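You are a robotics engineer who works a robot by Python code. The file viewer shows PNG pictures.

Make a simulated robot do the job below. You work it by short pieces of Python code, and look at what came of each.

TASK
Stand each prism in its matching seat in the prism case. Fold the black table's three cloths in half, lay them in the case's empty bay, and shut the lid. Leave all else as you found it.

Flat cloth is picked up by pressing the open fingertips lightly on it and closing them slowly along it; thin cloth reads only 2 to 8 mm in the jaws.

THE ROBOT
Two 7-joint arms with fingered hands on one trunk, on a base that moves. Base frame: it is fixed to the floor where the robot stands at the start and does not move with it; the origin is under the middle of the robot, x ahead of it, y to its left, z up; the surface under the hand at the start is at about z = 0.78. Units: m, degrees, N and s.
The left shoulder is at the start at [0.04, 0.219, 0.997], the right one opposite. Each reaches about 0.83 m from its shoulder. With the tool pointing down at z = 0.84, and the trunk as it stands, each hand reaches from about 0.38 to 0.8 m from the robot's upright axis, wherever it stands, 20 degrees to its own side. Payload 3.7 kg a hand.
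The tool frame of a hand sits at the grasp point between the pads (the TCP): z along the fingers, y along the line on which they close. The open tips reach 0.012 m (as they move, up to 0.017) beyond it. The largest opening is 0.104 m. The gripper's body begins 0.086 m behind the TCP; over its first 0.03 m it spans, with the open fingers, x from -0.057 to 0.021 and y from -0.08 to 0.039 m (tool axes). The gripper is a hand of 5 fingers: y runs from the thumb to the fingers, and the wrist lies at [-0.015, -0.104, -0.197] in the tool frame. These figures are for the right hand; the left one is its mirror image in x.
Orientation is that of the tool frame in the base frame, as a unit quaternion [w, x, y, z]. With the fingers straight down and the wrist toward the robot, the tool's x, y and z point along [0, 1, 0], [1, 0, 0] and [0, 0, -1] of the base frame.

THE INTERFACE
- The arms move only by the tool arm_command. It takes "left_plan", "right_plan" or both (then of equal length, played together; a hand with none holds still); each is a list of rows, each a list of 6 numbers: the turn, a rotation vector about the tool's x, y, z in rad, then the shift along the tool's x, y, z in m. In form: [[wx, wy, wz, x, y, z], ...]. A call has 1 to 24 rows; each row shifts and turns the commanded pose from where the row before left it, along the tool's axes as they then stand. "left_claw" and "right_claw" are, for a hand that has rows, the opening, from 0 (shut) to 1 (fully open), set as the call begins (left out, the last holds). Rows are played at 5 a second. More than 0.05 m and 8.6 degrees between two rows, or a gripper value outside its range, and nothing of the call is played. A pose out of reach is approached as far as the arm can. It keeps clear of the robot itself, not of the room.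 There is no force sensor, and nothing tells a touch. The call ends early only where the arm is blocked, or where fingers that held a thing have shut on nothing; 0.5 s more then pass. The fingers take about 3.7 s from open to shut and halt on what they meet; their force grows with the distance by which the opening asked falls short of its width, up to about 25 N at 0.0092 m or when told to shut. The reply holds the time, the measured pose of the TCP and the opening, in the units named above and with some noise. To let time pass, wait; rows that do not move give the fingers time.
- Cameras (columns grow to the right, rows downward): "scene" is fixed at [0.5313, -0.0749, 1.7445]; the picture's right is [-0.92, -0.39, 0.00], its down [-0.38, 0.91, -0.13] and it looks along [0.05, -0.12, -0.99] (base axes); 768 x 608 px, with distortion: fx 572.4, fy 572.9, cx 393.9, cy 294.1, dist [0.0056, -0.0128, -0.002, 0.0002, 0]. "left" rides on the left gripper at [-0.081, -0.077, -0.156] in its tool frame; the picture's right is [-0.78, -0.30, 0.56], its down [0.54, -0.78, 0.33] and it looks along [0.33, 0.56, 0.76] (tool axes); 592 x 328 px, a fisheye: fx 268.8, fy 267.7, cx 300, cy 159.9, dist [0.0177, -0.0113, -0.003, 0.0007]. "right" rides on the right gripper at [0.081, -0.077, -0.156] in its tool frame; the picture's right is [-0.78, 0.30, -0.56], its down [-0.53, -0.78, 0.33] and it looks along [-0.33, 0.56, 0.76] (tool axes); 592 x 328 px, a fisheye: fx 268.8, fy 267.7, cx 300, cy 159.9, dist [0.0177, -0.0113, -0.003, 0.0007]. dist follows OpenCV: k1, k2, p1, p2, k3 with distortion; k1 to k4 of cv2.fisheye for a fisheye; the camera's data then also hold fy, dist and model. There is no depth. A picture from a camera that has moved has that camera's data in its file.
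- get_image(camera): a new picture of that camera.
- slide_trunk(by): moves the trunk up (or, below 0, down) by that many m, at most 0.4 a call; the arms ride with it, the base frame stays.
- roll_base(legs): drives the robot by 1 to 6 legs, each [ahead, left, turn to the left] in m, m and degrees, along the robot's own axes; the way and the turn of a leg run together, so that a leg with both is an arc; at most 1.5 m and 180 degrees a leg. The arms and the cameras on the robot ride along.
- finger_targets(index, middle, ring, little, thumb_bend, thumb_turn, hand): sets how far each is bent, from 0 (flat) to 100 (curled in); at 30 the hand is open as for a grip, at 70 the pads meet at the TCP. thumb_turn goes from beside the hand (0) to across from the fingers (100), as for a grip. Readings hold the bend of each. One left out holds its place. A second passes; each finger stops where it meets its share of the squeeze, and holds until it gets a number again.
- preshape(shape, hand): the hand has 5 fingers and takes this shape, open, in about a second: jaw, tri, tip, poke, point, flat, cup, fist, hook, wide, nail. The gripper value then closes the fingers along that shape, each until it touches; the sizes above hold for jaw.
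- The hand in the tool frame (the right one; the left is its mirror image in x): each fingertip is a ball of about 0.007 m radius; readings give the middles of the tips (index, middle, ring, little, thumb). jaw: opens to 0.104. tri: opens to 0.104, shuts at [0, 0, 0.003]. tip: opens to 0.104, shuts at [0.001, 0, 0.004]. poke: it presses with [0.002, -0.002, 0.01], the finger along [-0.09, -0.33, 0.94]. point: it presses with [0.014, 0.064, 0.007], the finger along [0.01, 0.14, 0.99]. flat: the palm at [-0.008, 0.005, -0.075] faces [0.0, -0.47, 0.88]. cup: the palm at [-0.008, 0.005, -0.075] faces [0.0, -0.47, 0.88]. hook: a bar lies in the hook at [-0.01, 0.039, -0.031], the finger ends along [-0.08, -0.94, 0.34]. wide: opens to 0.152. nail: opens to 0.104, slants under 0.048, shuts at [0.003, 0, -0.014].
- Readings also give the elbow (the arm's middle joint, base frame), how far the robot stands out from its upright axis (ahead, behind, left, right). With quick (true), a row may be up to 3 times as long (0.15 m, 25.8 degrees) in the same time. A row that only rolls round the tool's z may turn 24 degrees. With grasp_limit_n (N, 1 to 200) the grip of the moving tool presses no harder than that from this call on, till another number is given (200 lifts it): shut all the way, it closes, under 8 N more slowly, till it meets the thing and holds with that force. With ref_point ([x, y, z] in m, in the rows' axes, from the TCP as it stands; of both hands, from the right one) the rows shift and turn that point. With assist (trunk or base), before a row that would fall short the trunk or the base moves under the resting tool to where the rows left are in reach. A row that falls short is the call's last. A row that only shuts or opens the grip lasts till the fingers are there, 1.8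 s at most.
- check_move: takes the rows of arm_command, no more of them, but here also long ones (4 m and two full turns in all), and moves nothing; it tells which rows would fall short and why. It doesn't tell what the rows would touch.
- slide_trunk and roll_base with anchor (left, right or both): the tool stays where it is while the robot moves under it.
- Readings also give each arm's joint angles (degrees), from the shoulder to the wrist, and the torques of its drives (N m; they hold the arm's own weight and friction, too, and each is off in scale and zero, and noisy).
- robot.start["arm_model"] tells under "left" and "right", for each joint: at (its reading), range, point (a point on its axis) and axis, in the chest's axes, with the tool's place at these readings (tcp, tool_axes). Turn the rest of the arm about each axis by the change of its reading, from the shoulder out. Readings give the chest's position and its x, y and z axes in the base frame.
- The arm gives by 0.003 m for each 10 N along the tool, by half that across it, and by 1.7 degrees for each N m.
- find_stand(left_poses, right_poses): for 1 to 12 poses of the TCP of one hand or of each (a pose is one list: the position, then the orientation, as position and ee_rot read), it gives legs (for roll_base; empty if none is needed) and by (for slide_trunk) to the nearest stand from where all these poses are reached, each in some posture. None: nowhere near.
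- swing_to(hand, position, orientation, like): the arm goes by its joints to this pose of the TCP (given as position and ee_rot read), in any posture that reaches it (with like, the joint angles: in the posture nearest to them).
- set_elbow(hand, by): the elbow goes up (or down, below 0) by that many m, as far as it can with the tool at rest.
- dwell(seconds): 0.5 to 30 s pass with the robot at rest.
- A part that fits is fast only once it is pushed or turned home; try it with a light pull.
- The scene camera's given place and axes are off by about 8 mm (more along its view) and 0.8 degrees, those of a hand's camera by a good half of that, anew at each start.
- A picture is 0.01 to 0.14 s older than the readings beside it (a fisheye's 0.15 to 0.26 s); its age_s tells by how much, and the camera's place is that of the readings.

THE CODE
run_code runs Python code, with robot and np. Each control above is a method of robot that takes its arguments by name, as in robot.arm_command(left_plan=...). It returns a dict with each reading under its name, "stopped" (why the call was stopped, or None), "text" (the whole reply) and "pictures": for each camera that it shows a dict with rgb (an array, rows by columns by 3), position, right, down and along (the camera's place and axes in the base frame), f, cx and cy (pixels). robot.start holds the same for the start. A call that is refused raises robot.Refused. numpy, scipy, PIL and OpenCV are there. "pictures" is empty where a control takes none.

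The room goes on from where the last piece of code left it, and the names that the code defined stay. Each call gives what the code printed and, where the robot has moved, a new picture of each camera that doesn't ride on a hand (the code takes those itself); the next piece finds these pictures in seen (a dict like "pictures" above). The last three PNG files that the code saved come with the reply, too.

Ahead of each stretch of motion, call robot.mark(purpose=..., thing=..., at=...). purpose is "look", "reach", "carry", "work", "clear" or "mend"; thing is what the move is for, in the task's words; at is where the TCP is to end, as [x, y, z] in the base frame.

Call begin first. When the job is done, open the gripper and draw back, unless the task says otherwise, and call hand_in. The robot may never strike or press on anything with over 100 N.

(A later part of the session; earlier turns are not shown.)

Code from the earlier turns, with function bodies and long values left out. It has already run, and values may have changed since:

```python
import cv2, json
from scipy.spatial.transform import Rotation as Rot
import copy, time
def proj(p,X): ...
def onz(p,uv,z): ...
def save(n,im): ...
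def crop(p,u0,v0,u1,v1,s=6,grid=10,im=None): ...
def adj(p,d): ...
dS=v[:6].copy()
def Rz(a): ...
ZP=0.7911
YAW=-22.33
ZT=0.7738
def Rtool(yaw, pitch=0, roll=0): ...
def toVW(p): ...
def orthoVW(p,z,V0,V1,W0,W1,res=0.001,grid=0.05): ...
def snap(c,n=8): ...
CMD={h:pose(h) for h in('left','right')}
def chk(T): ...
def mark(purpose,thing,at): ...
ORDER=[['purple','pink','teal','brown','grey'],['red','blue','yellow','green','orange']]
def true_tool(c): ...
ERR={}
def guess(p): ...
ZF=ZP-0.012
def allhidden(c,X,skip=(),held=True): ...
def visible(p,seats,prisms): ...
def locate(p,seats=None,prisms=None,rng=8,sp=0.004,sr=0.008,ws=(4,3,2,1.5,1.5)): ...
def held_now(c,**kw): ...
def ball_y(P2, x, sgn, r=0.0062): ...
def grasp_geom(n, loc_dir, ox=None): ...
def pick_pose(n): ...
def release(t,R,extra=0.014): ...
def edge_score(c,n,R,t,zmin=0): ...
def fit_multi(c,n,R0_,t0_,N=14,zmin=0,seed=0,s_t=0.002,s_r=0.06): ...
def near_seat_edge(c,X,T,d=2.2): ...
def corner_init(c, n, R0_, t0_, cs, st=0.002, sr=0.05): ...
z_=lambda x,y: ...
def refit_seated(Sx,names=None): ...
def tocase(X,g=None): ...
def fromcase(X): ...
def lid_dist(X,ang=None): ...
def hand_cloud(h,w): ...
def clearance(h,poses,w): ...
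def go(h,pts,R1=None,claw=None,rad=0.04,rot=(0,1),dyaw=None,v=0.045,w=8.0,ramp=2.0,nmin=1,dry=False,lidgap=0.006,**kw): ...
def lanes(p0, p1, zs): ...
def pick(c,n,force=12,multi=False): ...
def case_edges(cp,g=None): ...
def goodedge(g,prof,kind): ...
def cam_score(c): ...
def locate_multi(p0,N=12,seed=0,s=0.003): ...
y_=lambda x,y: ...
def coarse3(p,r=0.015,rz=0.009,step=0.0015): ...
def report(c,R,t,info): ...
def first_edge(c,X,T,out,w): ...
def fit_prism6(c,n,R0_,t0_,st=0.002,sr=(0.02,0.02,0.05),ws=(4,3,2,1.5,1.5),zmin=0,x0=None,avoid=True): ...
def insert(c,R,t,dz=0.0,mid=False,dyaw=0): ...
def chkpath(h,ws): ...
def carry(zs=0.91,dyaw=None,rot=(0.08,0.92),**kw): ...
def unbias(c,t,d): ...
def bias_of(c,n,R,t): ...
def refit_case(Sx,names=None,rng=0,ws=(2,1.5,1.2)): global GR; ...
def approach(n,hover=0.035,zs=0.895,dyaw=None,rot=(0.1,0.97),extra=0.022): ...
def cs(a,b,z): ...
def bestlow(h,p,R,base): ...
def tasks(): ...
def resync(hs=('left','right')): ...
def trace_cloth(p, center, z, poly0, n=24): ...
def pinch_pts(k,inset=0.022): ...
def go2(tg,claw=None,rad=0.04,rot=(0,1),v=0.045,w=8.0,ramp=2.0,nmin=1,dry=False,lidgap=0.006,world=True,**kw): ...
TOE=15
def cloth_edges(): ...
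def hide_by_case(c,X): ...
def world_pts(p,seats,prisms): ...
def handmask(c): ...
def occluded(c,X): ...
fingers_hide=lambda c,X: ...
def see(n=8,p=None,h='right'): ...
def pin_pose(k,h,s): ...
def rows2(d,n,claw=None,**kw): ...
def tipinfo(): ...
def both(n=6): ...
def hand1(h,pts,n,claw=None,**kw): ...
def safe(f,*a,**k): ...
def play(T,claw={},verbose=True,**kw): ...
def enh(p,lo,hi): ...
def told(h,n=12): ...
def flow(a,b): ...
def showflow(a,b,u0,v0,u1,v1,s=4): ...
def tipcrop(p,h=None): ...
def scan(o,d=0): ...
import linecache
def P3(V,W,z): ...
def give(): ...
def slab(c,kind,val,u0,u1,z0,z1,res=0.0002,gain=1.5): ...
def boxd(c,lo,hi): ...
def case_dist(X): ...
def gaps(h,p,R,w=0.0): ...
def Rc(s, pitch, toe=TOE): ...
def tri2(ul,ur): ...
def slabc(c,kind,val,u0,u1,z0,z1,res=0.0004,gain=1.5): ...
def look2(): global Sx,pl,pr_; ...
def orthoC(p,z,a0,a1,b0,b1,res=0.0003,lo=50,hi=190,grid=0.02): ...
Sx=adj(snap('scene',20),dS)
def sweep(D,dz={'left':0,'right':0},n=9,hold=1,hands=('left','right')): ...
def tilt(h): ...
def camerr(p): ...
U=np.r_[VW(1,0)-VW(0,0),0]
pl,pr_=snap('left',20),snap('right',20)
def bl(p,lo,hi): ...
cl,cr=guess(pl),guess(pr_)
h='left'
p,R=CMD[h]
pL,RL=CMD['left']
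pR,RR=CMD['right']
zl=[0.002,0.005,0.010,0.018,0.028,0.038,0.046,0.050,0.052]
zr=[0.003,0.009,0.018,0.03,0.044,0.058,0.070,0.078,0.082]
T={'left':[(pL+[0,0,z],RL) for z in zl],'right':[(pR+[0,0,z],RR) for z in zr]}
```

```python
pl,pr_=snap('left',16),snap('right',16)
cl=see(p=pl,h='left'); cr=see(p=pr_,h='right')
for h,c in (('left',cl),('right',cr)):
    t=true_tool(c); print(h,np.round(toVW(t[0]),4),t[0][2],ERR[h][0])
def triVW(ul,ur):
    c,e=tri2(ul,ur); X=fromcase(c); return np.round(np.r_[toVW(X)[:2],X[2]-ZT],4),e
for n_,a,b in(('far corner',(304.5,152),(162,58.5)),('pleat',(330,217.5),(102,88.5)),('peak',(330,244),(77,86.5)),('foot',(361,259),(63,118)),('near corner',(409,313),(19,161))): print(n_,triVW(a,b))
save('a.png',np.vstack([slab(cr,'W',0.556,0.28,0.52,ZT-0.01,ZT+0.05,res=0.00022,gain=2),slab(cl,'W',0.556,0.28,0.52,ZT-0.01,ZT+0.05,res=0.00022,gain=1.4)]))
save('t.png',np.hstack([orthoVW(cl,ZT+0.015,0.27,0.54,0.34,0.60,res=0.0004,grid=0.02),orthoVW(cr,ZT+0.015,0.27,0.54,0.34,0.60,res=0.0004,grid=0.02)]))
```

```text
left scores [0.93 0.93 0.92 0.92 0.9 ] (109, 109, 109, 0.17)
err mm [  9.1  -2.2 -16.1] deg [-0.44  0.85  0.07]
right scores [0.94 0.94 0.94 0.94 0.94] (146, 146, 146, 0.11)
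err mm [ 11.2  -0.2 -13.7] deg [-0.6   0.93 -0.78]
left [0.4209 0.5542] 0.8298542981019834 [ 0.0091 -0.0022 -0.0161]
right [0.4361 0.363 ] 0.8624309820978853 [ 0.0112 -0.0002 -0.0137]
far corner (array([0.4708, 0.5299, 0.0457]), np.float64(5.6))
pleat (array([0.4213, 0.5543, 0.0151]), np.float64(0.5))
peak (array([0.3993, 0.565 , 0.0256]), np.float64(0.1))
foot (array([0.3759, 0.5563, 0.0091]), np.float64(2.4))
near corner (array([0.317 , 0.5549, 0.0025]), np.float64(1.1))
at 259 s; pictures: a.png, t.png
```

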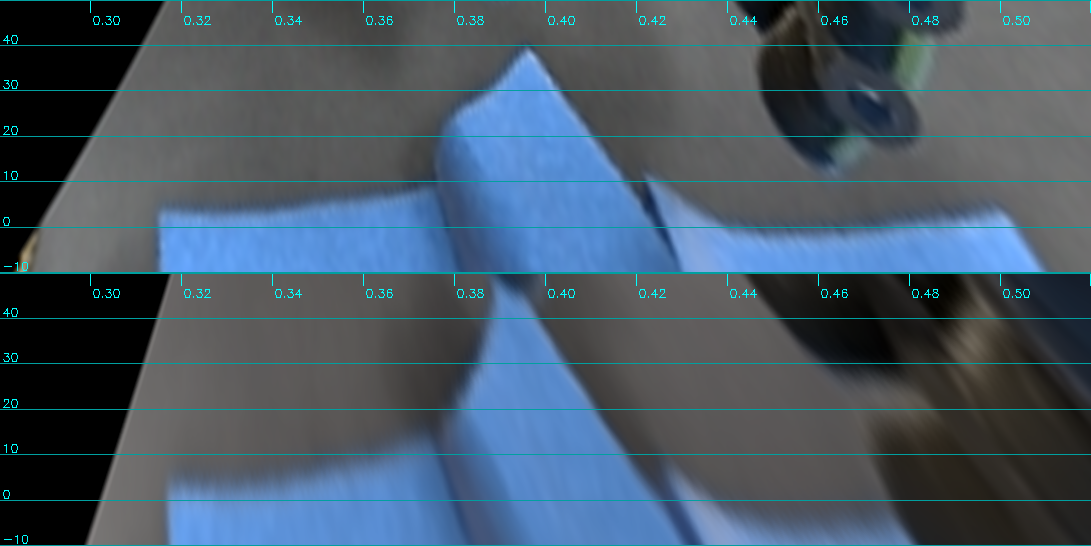

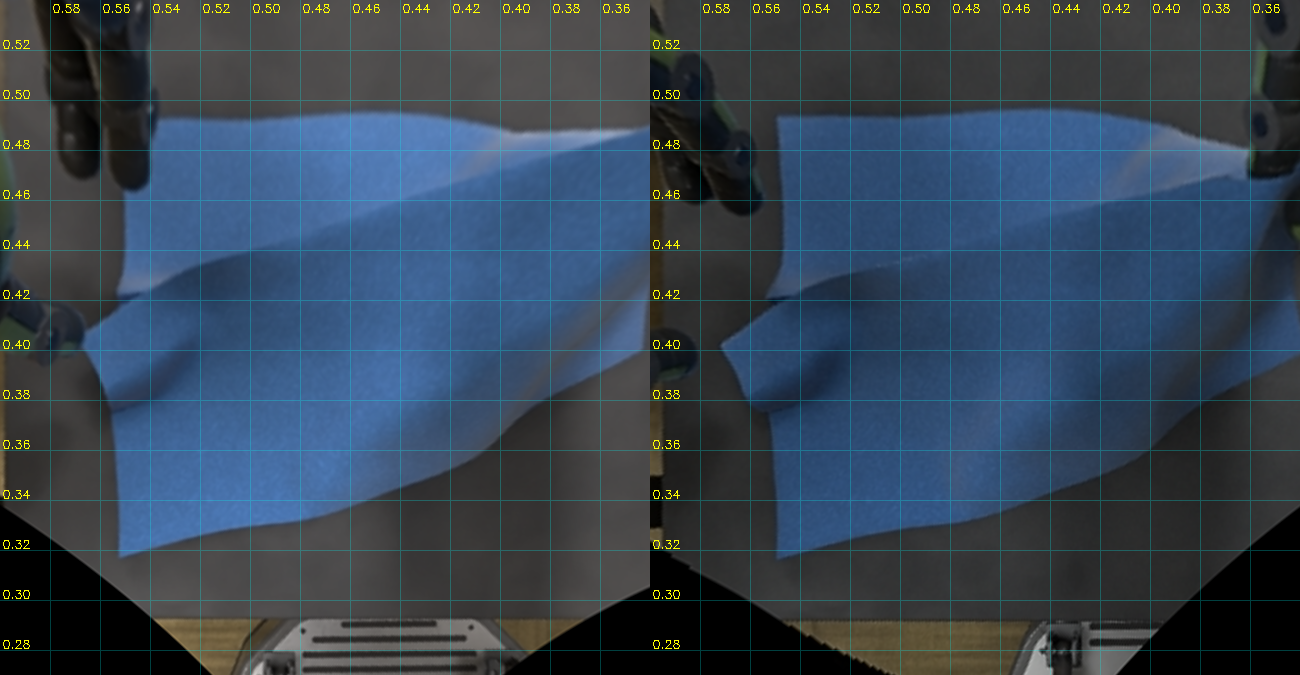

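```python
ERR['left']=(np.array([-0.0015,0.001,-0.008]),Rot.from_rotvec(np.radians([-0.1,1.0,0.05])).as_matrix())
ERR['right']=(np.array([0.001,0.0,-0.0068]),Rot.from_rotvec(np.radians([-0.6,1.2,-0.8])).as_matrix())
cl,cr=guess(pl),guess(pr_)
for n_,a,b in(('pleat',(330,217.5),(102,88.5)),('peak',(330,244),(77,86.5)),('foot',(361,259),(63,118)),('near corner',(409,313),(19,161))): print(n_,triVW(a,b))
print(np.round(toVW(onz(cr,np.array([[162,58.5]]),ZT+0.002)[0]),4) if True else '')
# dense depth of the hump by plane sweep between the two hand cameras and the scene camera
Sx=adj(snap('scene',20),dS)
def hp(p):
    g=p['f32'][...,2].astype(np.float32); return (cv2.GaussianBlur(g,(0,0),0.7)-cv2.GaussianBlur(g,(0,0),3))/(cv2.GaussianBlur(g,(0,0),3)+10)
HL,HR=hp(cl),hp(cr)
Vs=np.arange(0.50,0.30,-0.0007); Ws=np.arange(0.58,0.40,-0.0007); WW,VV=np.meshgrid(Ws,Vs); xy=np.stack([VV,WW],-1)@Rz(YAW)[:2,:2].T
hs=np.arange(-0.01,0.09,0.001); C=[]
for z in hs:
    P=np.dstack([xy,np.full_like(VV,ZT+z)]).reshape(-1,3); ims=[]
    for c,H in((cl,HL),(cr,HR)):
        uv=proj(c,P).reshape(*VV.shape,2).astype(np.float32); ims.append(cv2.remap(H,uv[...,0],uv[...,1],cv2.INTER_LINEAR))
    G=lambda x:cv2.GaussianBlur(x,(0,0),7); a,b=ims; C.append(G(a*b)/np.sqrt(G(a*a)*G(b*b)+1e-12))
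C=np.array(C); D=hs[C.argmax(0)]; Q=C.max(0)
print('V   ',np.round(Vs[::14],3))
for w in(0.55,0.535,0.52,0.50,0.47):
    j=np.argmin(abs(Ws-w)); print(w,[ (int(round(D[i,j]*1e3)) if Q[i,j]>0.3 else None) for i in range(0,len(Vs),14)])
save('a.png',np.vstack([slab(cl,'V',0.408,0.60,0.34,ZT-0.01,ZT+0.11,res=0.00028,gain=1.4),slab(cr,'V',0.408,0.60,0.34,ZT-0.01,ZT+0.11,res=0.00028,gain=2)]))
save('s.png',crop(Sx,200,480,380,608,7,im=bl(Sx,20,220)))
```

```text
pleat (array([0.4151, 0.5564, 0.0119]), np.float64(1.4))
peak (array([0.3923, 0.5681, 0.0222]), np.float64(0.6))
foot (array([0.3677, 0.559 , 0.0046]), np.float64(2.9))
near corner (array([ 0.3054,  0.5581, -0.0033]), np.float64(0.7))
[0.4958 0.5559]
V    [0.5   0.49  0.48  0.471 0.461 0.451 0.441 0.431 0.422 0.412 0.402 0.392 0.382 0.373 0.363 0.353 0.343 0.333 0.324 0.314 0.304]
0.55 [63, 65, 43, 35, -4, -2, -3, 0, 62, 15, 8, -9, 23, 24, -1, -2, -2, -2, -2, -1, 0]
0.535 [10, 12, None, None, 34, 34, 60, 60, 62, 9, 1, 3, 0, 3, 21, 0, 2, 2, 3, 19, 18]
0.52 [14, 14, 13, 18, 0, 35, None, None, 39, 17, 25, 16, 15, None, None, 2, 2, -1, 37, 43, 42]
0.5 [13, 13, 12, 17, 23, None, None, None, 55, 60, 61, 69, 16, None, 6, 4, 2, 19, 26, 28, 33]
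0.47 [13, 13, 13, 21, 2, None, None, None, None, 40, 89, 89, None, 21, None, 18, 4, 29, 33, 31, 6]
at 259 s; pictures: a.png, s.png
```

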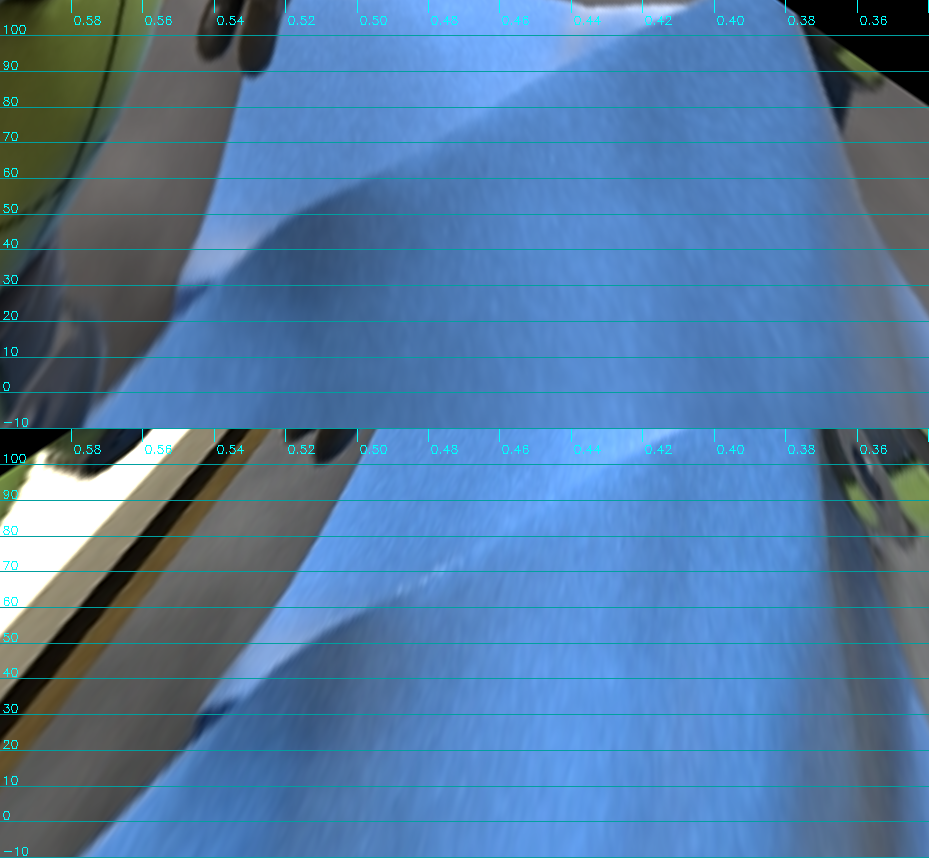

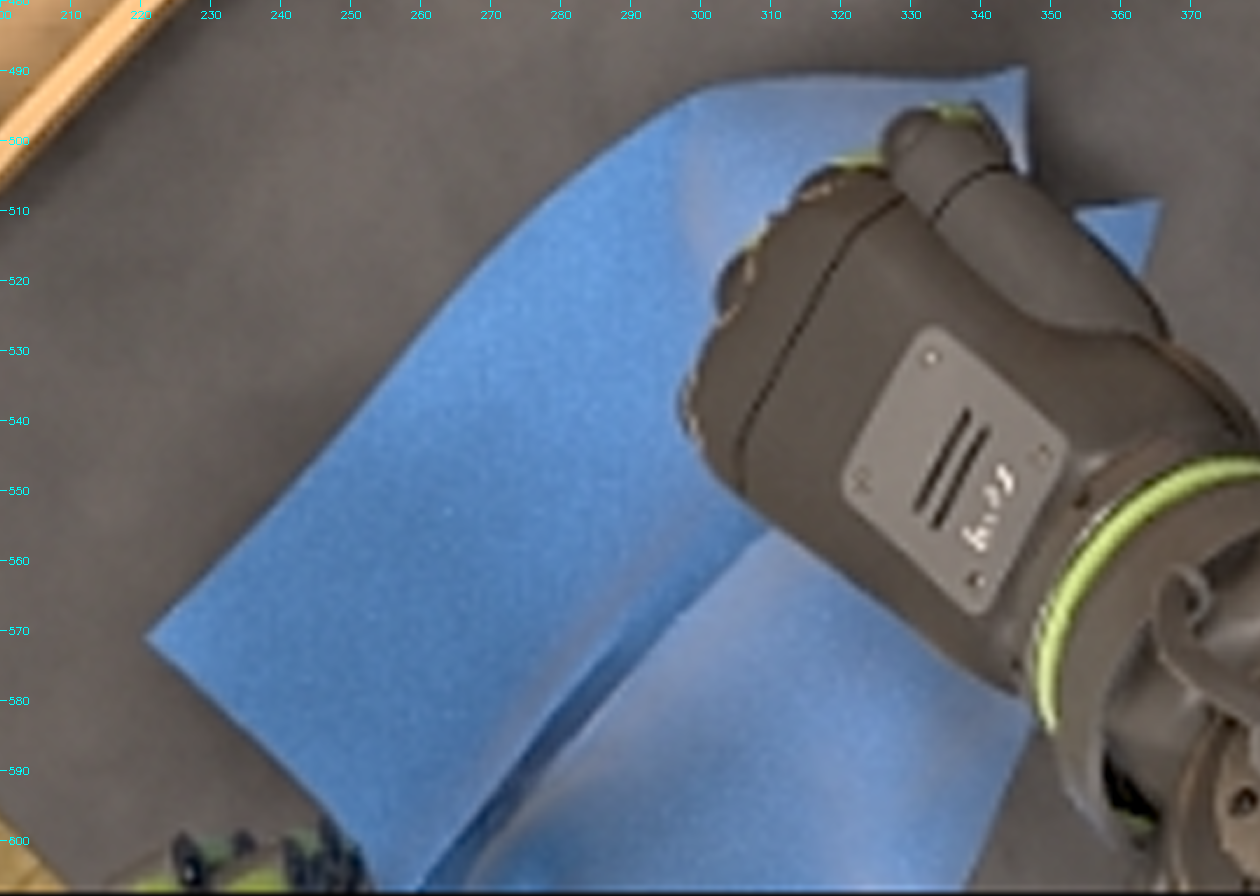

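```python
mark('mend','blue cloth',P3(0.410,0.521,ZT+0.028))
tg={'left':([P3(0.410,0.524,ZT+0.056),P3(0.410,0.521,ZT+0.028)],Rtool(YAW-TOE,-6))}
safe(go2,tg,v=0.011,rad=0.012,claw=0.28); tipinfo()
pl,pr_=snap('left',12),snap('right',12); Sx=adj(snap('scene',12),dS)
save('a.png',np.vstack([crop(pr_,40,40,240,180,5.5,im=bl(pr_,10,140)),crop(pl,230,130,430,280,5.5,im=bl(pl,20,190))]))
save('s.png',crop(Sx,200,480,380,608,6,im=bl(Sx,20,220)))
```

```text
lid clearance mm 305 rows 8
left rows 8 at [0.5815 0.3248 0.8075] off mm [ 2.8 -0.4 -2. ] deg [-0.1 -0.2  0. ] open 0.0304 t 260.9
left [83.7, 65.1, -100.1, 126.2, 50.9, -59.3, 56.8] elbow V,W,z [0.18  0.798] 1.0749
left open 0.0304 [[-0.0073, 0.0215, 0.0041], [0.0086, 0.0222, 0.0042], [0.0004, -0.0229, 0.0029]] off [ 2.8 -0.4 -2. ]
right open 0.0 [[0.0092, 0.0008, 0.0044], [-0.0069, -0.0005, 0.004], [0.0023, -0.0128, 0.0026]] off [ 0.5  1.6 -0.7]
at 261 s; pictures: scene, a.png, s.png
```

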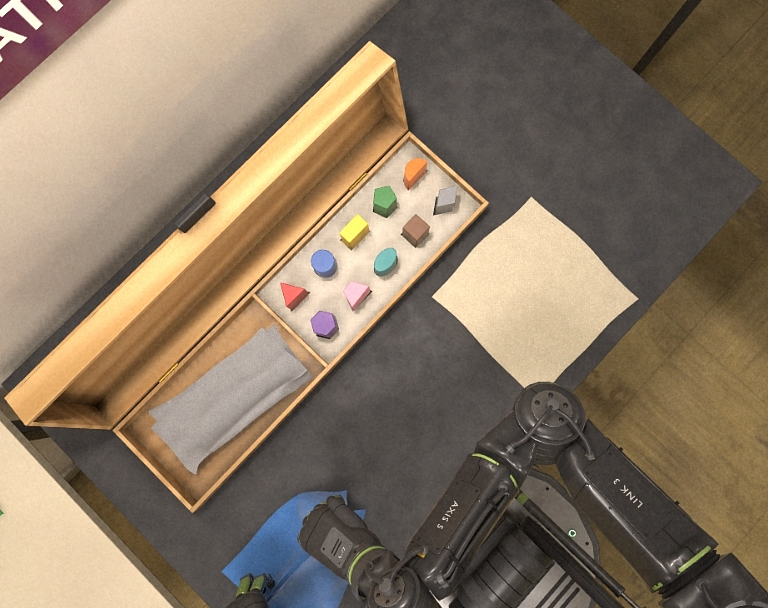

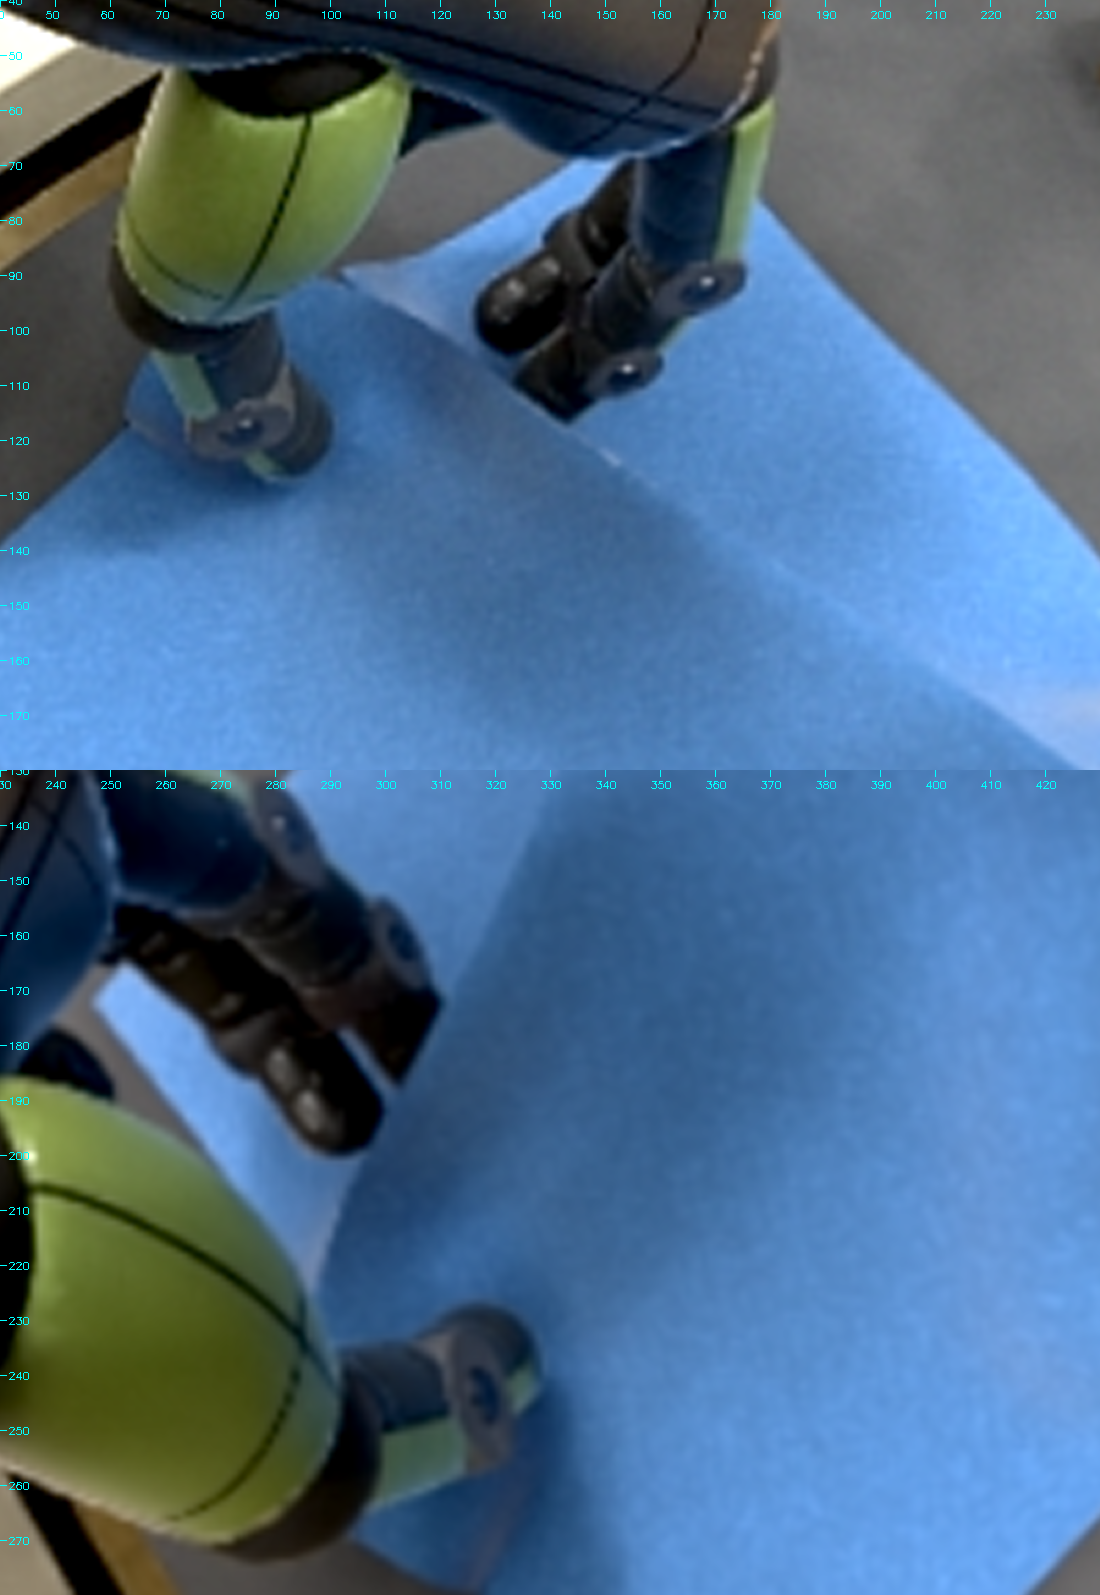

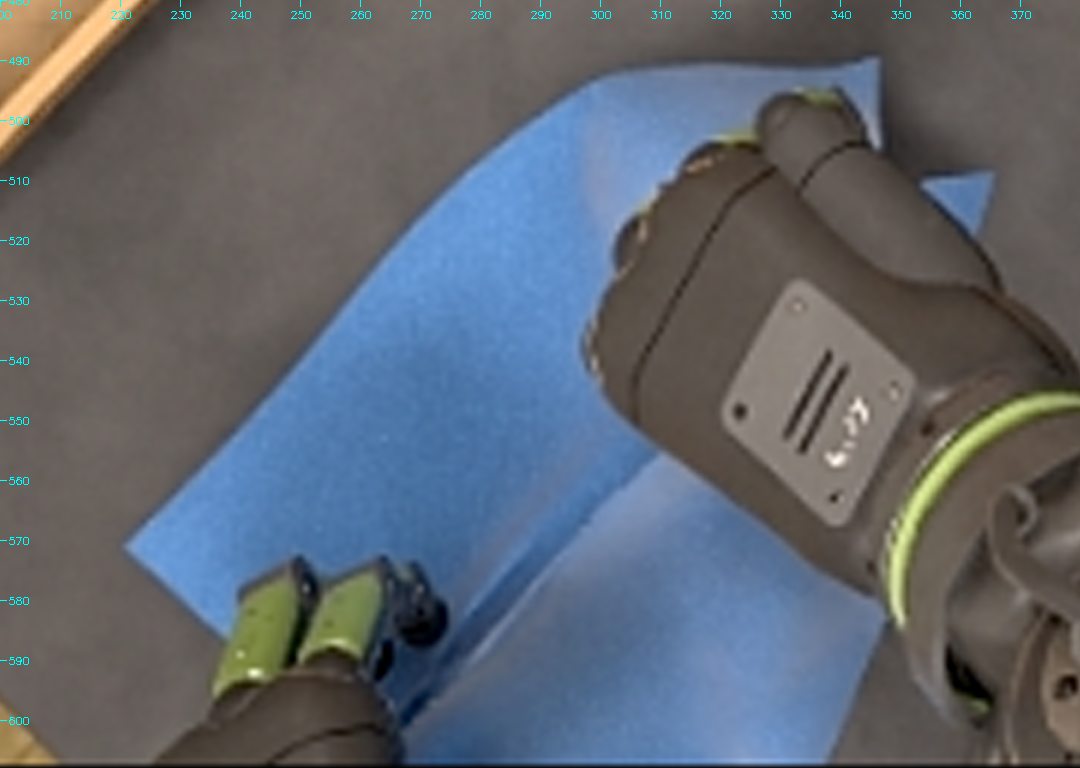

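```python
h='left'
mark('work','blue cloth',CMD[h][0]+ERR[h][0])
safe(play,{h:[CMD[h]]*6},{h:0},grasp_limit_n=14); tipinfo()
pl,pr_=snap('left',12),snap('right',12); Sx=adj(snap('scene',12),dS)
save('a.png',np.vstack([crop(pr_,40,40,240,180,5.5,im=bl(pr_,10,140)),crop(pl,230,130,430,280,5.5,im=bl(pl,20,190))]))
```

```text
left rows 6 at [0.5813 0.3248 0.8077] off mm [ 2.6 -0.4 -1.8] deg [-0.1 -0.2  0.1] open 0.0 t 264.1
left open 0.0 [[-0.0092, 0.0039, 0.0045], [0.0081, 0.0017, 0.005], [-0.0013, -0.0117, 0.0036]] off [ 2.6 -0.4 -1.8]
right open 0.0 [[0.0092, 0.0008, 0.0044], [-0.0069, -0.0005, 0.004], [0.0023, -0.0128, 0.0026]] off [ 0.5  1.6 -0.8]
at 264 s; pictures: scene, a.png
```

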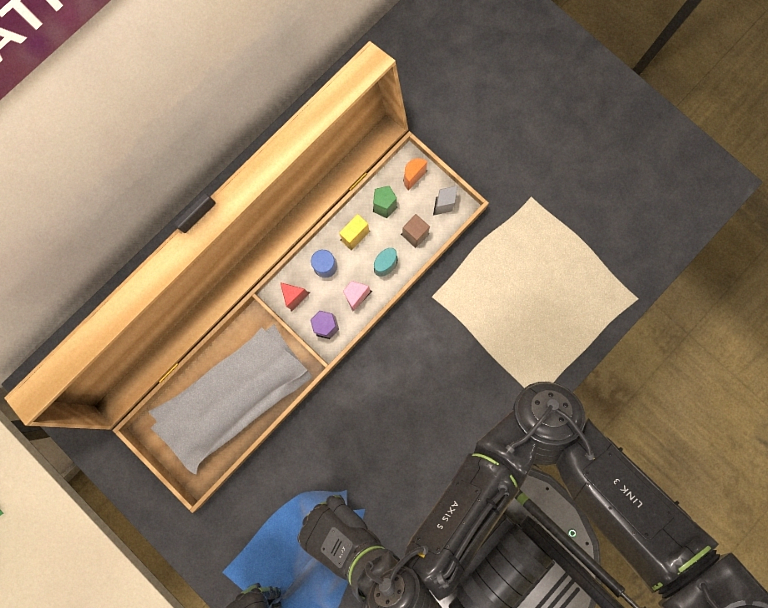

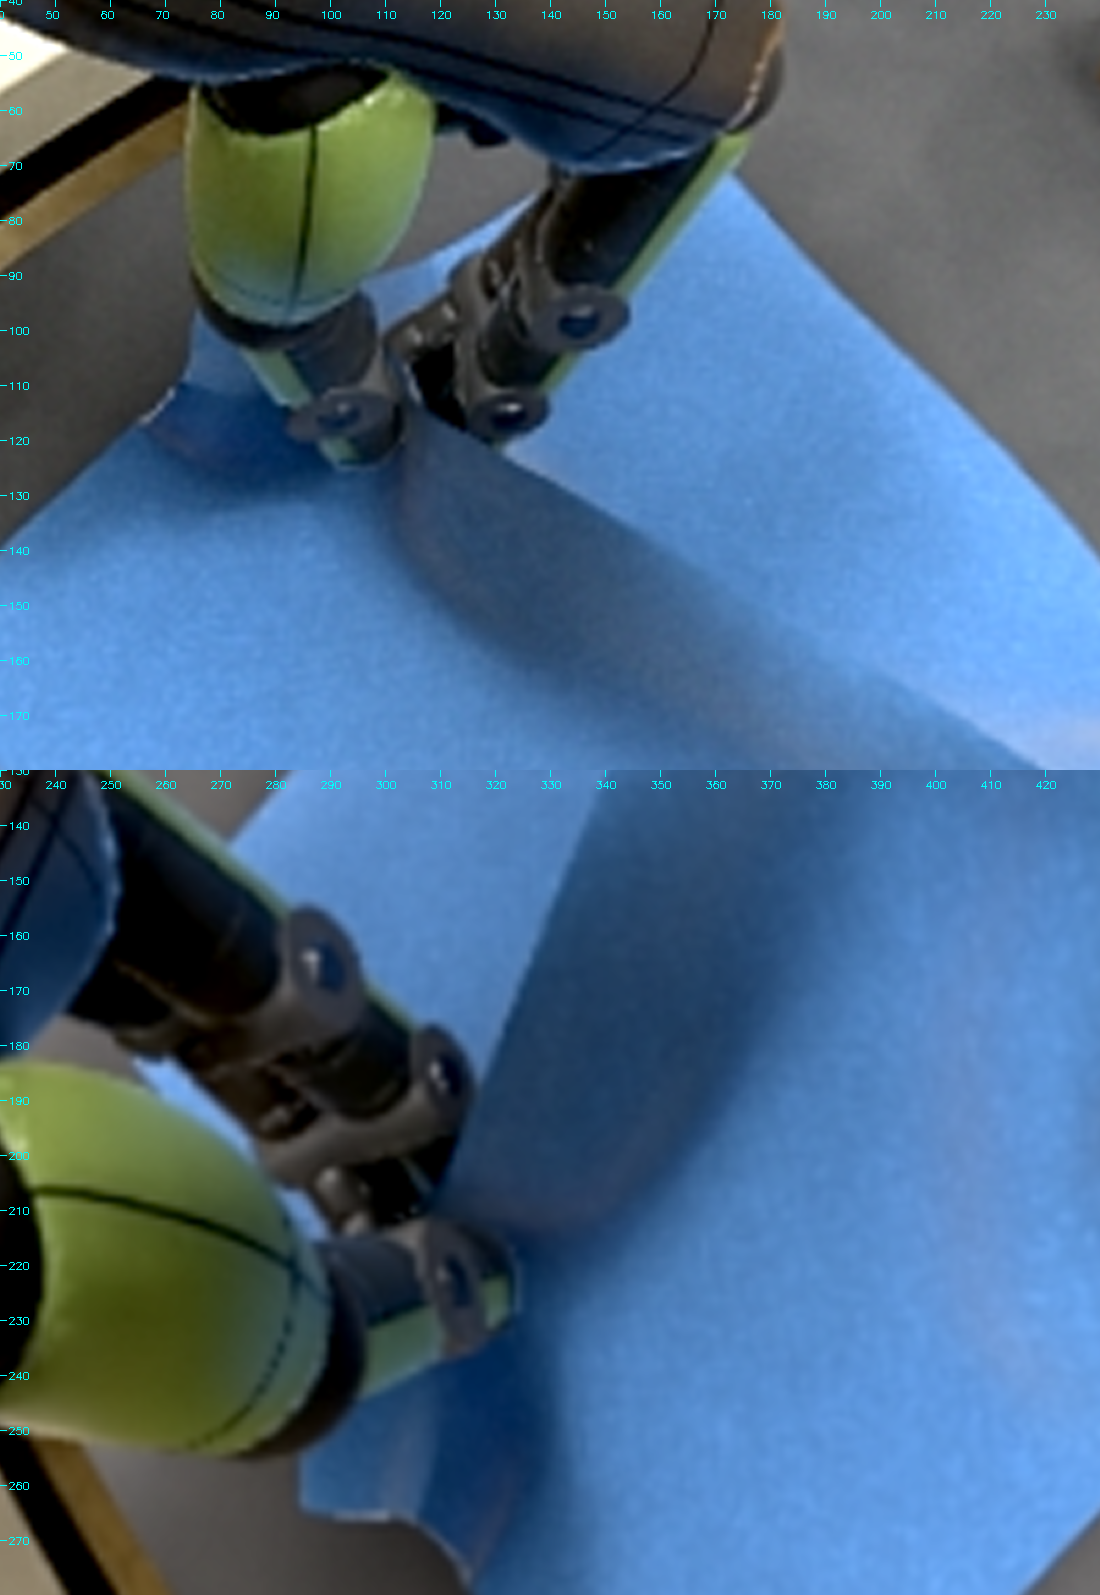

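```python
pL=CMD['left'][0]+ERR['left'][0]; pR=CMD['right'][0]+ERR['right'][0]; print(np.linalg.norm(pL-pR))
mark('work','blue cloth',P3(0.47,0.335,0.945))
tg={'left':([P3(0.425,0.527,0.88),P3(0.47,0.513,0.945)],Rc(1,8)),'right':([P3(0.433,0.353,0.90),P3(0.47,0.335,0.945)],Rc(-1,8))}
safe(go2,tg,v=0.016,rot=(0.2,1),rad=0.03); tipinfo()
look2(); FLAT=['beige']
cl,cr=guess(pl),guess(pr_)
save('a.png',np.vstack([slab(cl,'V',0.468,0.58,0.27,ZT-0.01,ZT+0.20,res=0.00035,gain=1.8),slab(cr,'V',0.468,0.58,0.27,ZT-0.01,ZT+0.20,res=0.00035,gain=2.3)]))
save('s.png',crop(Sx,140,420,380,608,4.5,im=bl(Sx,20,220)))
```

```text
0.17613933259833098
lid clearance mm 286 rows 12
left rows 12 at [0.6333 0.2946 0.9513] off mm [ 2.1 -0.4 -1.7] deg [-0.2 -0.   0.1] open 0.0 t 266.9
right rows 12 at [0.5617 0.133  0.9518] off mm [0.7 1.7 0. ] deg [-0.   0.1 -0.1] open 0.0 t 266.9
left [100.5, 64.2, -93.1, 125.2, 60.5, -63.8, 52.9] elbow V,W,z [0.183 0.796] 1.117
right [77.0, 15.7, -68.2, 112.7, 39.4, -97.8, 65.8] elbow V,W,z [0.342 0.014] 1.0269
left open 0.0 [[-0.0092, 0.0039, 0.0045], [0.0081, 0.0017, 0.005], [0.0002, -0.01, 0.0046]] off [ 2.1 -0.4 -1.7]
right open 0.0 [[0.0092, 0.0008, 0.0044], [-0.0069, -0.0005, 0.004], [0.0034, -0.0125, 0.0033]] off [0.7 1.7 0. ]
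at 267 s; pictures: scene, b.png, a.png, s.png
```

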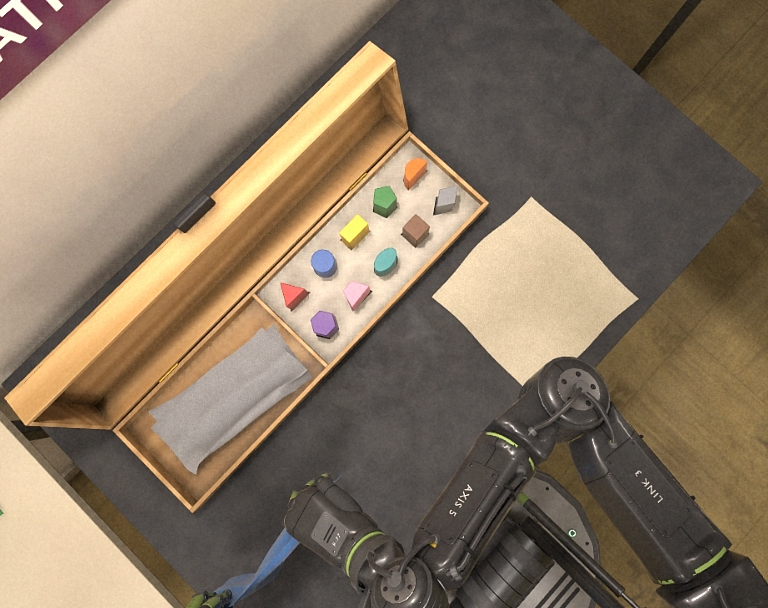

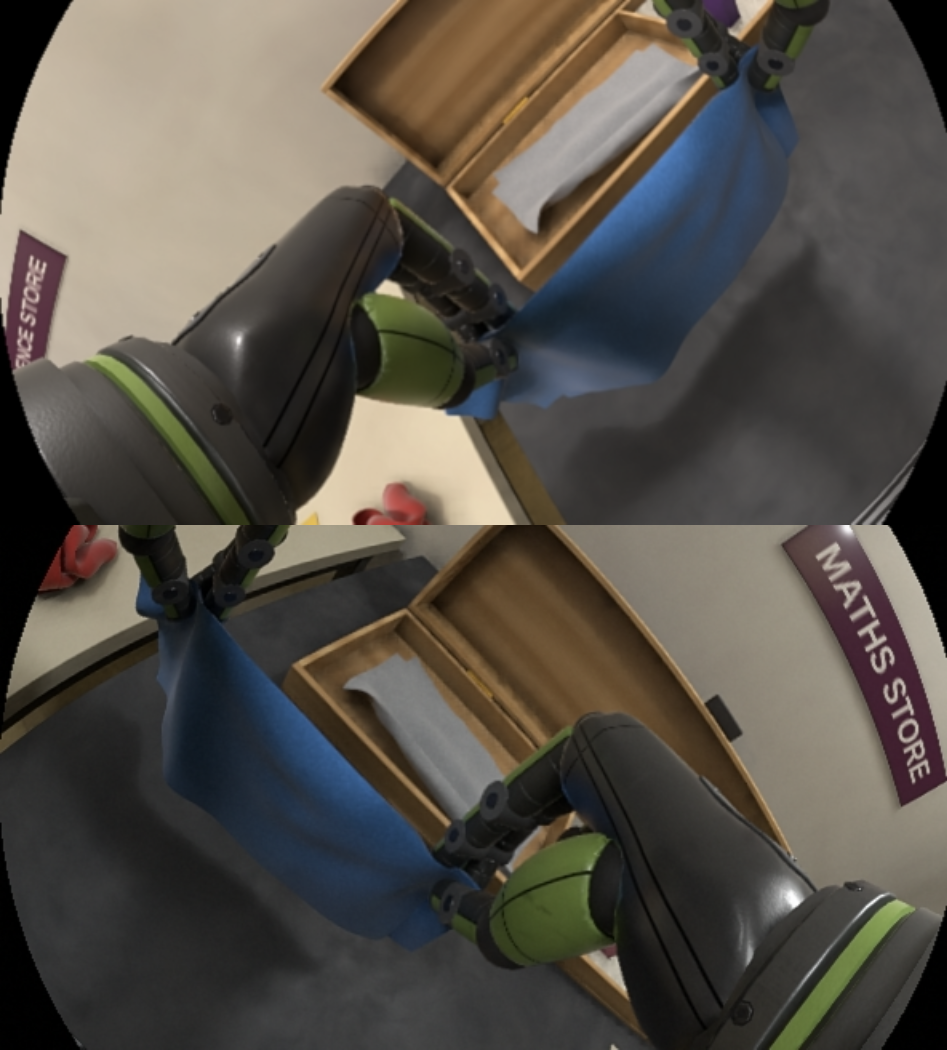

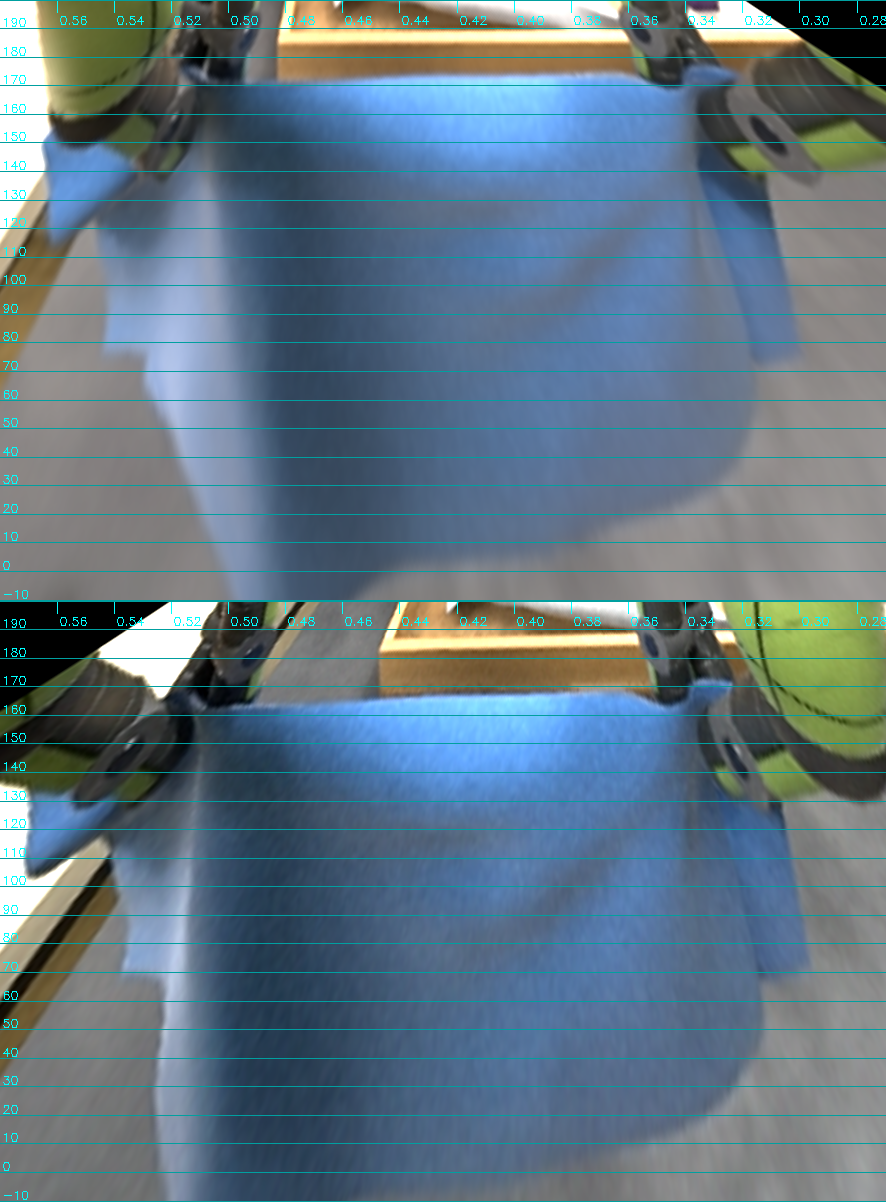

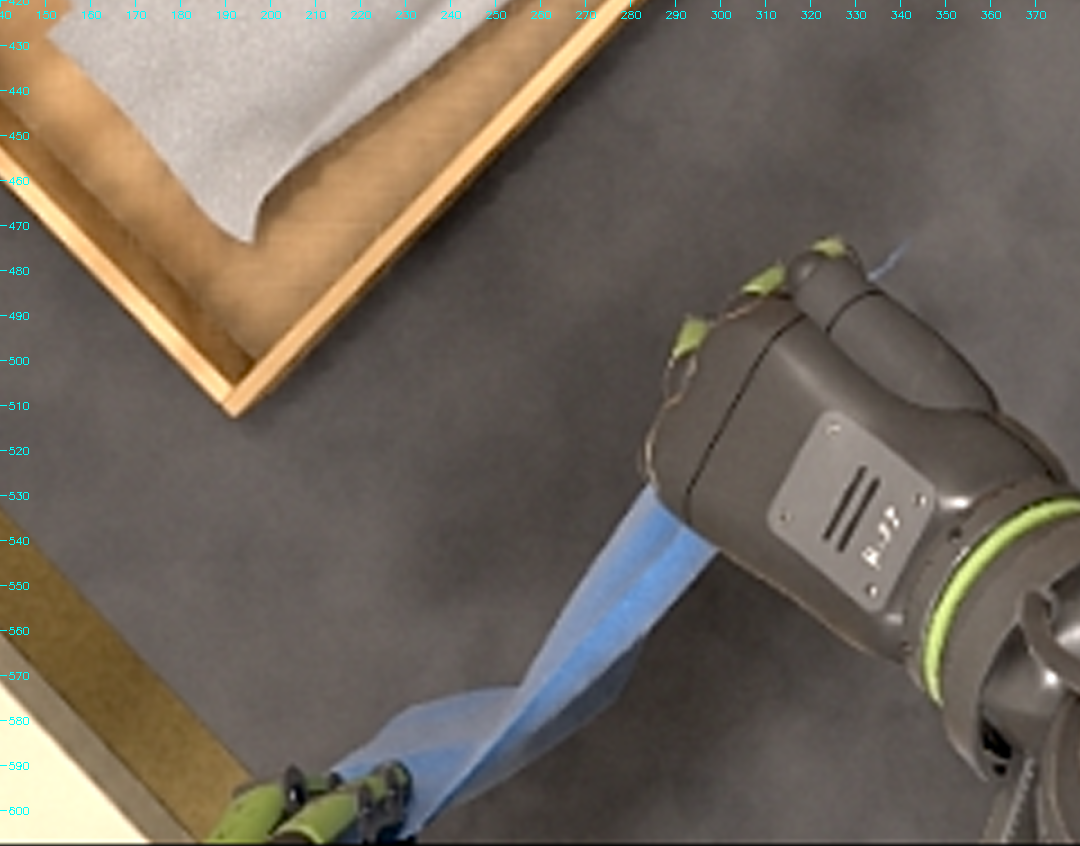

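```python
pl,pr_=snap('left',16),snap('right',16)
E0=copy.deepcopy(ERR)
cl=see(p=pl,h='left'); cr=see(p=pr_,h='right')
save('a.png',crop(pl,265,20,515,275,5,im=bl(pl,15,170)))
save('b.png',crop(pr_,70,20,320,275,5,im=bl(pr_,8,120)))
```

```text
Traceback (most recent call last):
  File "code71", line 15, in world_pts
    X,T,k=_wp(p,seats,prisms); A,B=case_edges(CP); C_,D_=cloth_edges(); X,T,k=np.vstack([X,A,C_]),np.vstack([T,B,D_]),np.r_[k,np.full(len(A)+len(C_),2)]
          ~~~^^^^^^^^^^^^^^^^
  File "code22", line 11, in world_pts
    if seats: a,b=plate_pts(seats); X.append(a);T.append(b);kind+=[0]*len(a)
                  ~~~~~~~~~^^^^^^^
  File "code18", line 11, in plate_pts
    o=[seat_pts(n,seat[n][3:],gridpos(g,n),g[2],z,SIDX[n]) for n in names]
                              ~~~~~~~^^^^^
  File "code18", line 6, in gridpos
    i,j=G[n]; return g[:2]+(Rz(g[2])@[i*g[3]+(g[4] if n=='orange' else 0),-j*g[3],0])[:2]
        ~^^^
TypeError: 'function' object is not subscriptable
at 267 s; pictures: none, as the robot has not moved
```

```python
import re,types
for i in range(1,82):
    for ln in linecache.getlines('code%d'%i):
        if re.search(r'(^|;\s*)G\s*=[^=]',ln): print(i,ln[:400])
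used={}
def names(co):
    s=set(co.co_names)
    for c_ in co.co_consts:
        if isinstance(c_,types.CodeType): s|=names(c_)
    return s
for n_,f in list(globals().items()):
    if isinstance(f,types.FunctionType) and f.__code__.co_filename.startswith('code') and int(f.__code__.co_filename[4:])<81:
        for g_ in names(f.__code__): used.setdefault(g_,[]).append(n_)
for v in 'G C D Q P H HL HR hs hp U T k h a b c z j w Vs Ws W2 DZ ZD PP DA B0 C0 E0 HB CY RQ bl slab tilt sweep gaps Rc P3 give rows key xy WW VV ZZ im uv ims f i r v n t s d p R pL pR RL RR zl zr tl scan boxd tri2 used names'.split():
    if v in used: print(v,used[v])
```

```text
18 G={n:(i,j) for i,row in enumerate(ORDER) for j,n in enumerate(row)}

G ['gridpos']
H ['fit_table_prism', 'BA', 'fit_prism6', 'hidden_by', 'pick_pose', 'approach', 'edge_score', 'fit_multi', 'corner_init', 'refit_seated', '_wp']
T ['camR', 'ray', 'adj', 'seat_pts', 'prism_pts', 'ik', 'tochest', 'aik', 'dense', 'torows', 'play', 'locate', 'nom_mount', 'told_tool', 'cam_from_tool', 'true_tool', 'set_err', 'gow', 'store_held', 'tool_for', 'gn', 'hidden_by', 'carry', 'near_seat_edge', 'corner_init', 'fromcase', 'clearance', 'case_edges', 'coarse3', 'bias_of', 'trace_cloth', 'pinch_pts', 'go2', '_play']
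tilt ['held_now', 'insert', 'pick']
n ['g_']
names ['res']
at 267 s; pictures: none, as the robot has not moved
```

```python
G={n:(i,j) for i,row in enumerate(ORDER) for j,n in enumerate(row)}
print('ZF',ZF,'ZP',ZP,'ZT',ZT)
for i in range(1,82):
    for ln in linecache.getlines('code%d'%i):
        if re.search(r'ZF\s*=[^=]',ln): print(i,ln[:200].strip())
H=0.0595
cl=see(p=pl,h='left'); cr=see(p=pr_,h='right')
save('a.png',crop(pl,265,20,515,275,5,im=bl(pl,15,170)))
save('b.png',crop(pr_,70,20,320,275,5,im=bl(pr_,8,120)))
```

```text
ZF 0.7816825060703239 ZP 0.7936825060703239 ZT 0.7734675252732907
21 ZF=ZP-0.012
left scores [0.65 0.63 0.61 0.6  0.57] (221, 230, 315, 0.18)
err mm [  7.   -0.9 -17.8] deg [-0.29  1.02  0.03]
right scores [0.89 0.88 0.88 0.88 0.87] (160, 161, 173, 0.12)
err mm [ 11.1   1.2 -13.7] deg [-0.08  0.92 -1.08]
at 267 s; pictures: a.png, b.png
```

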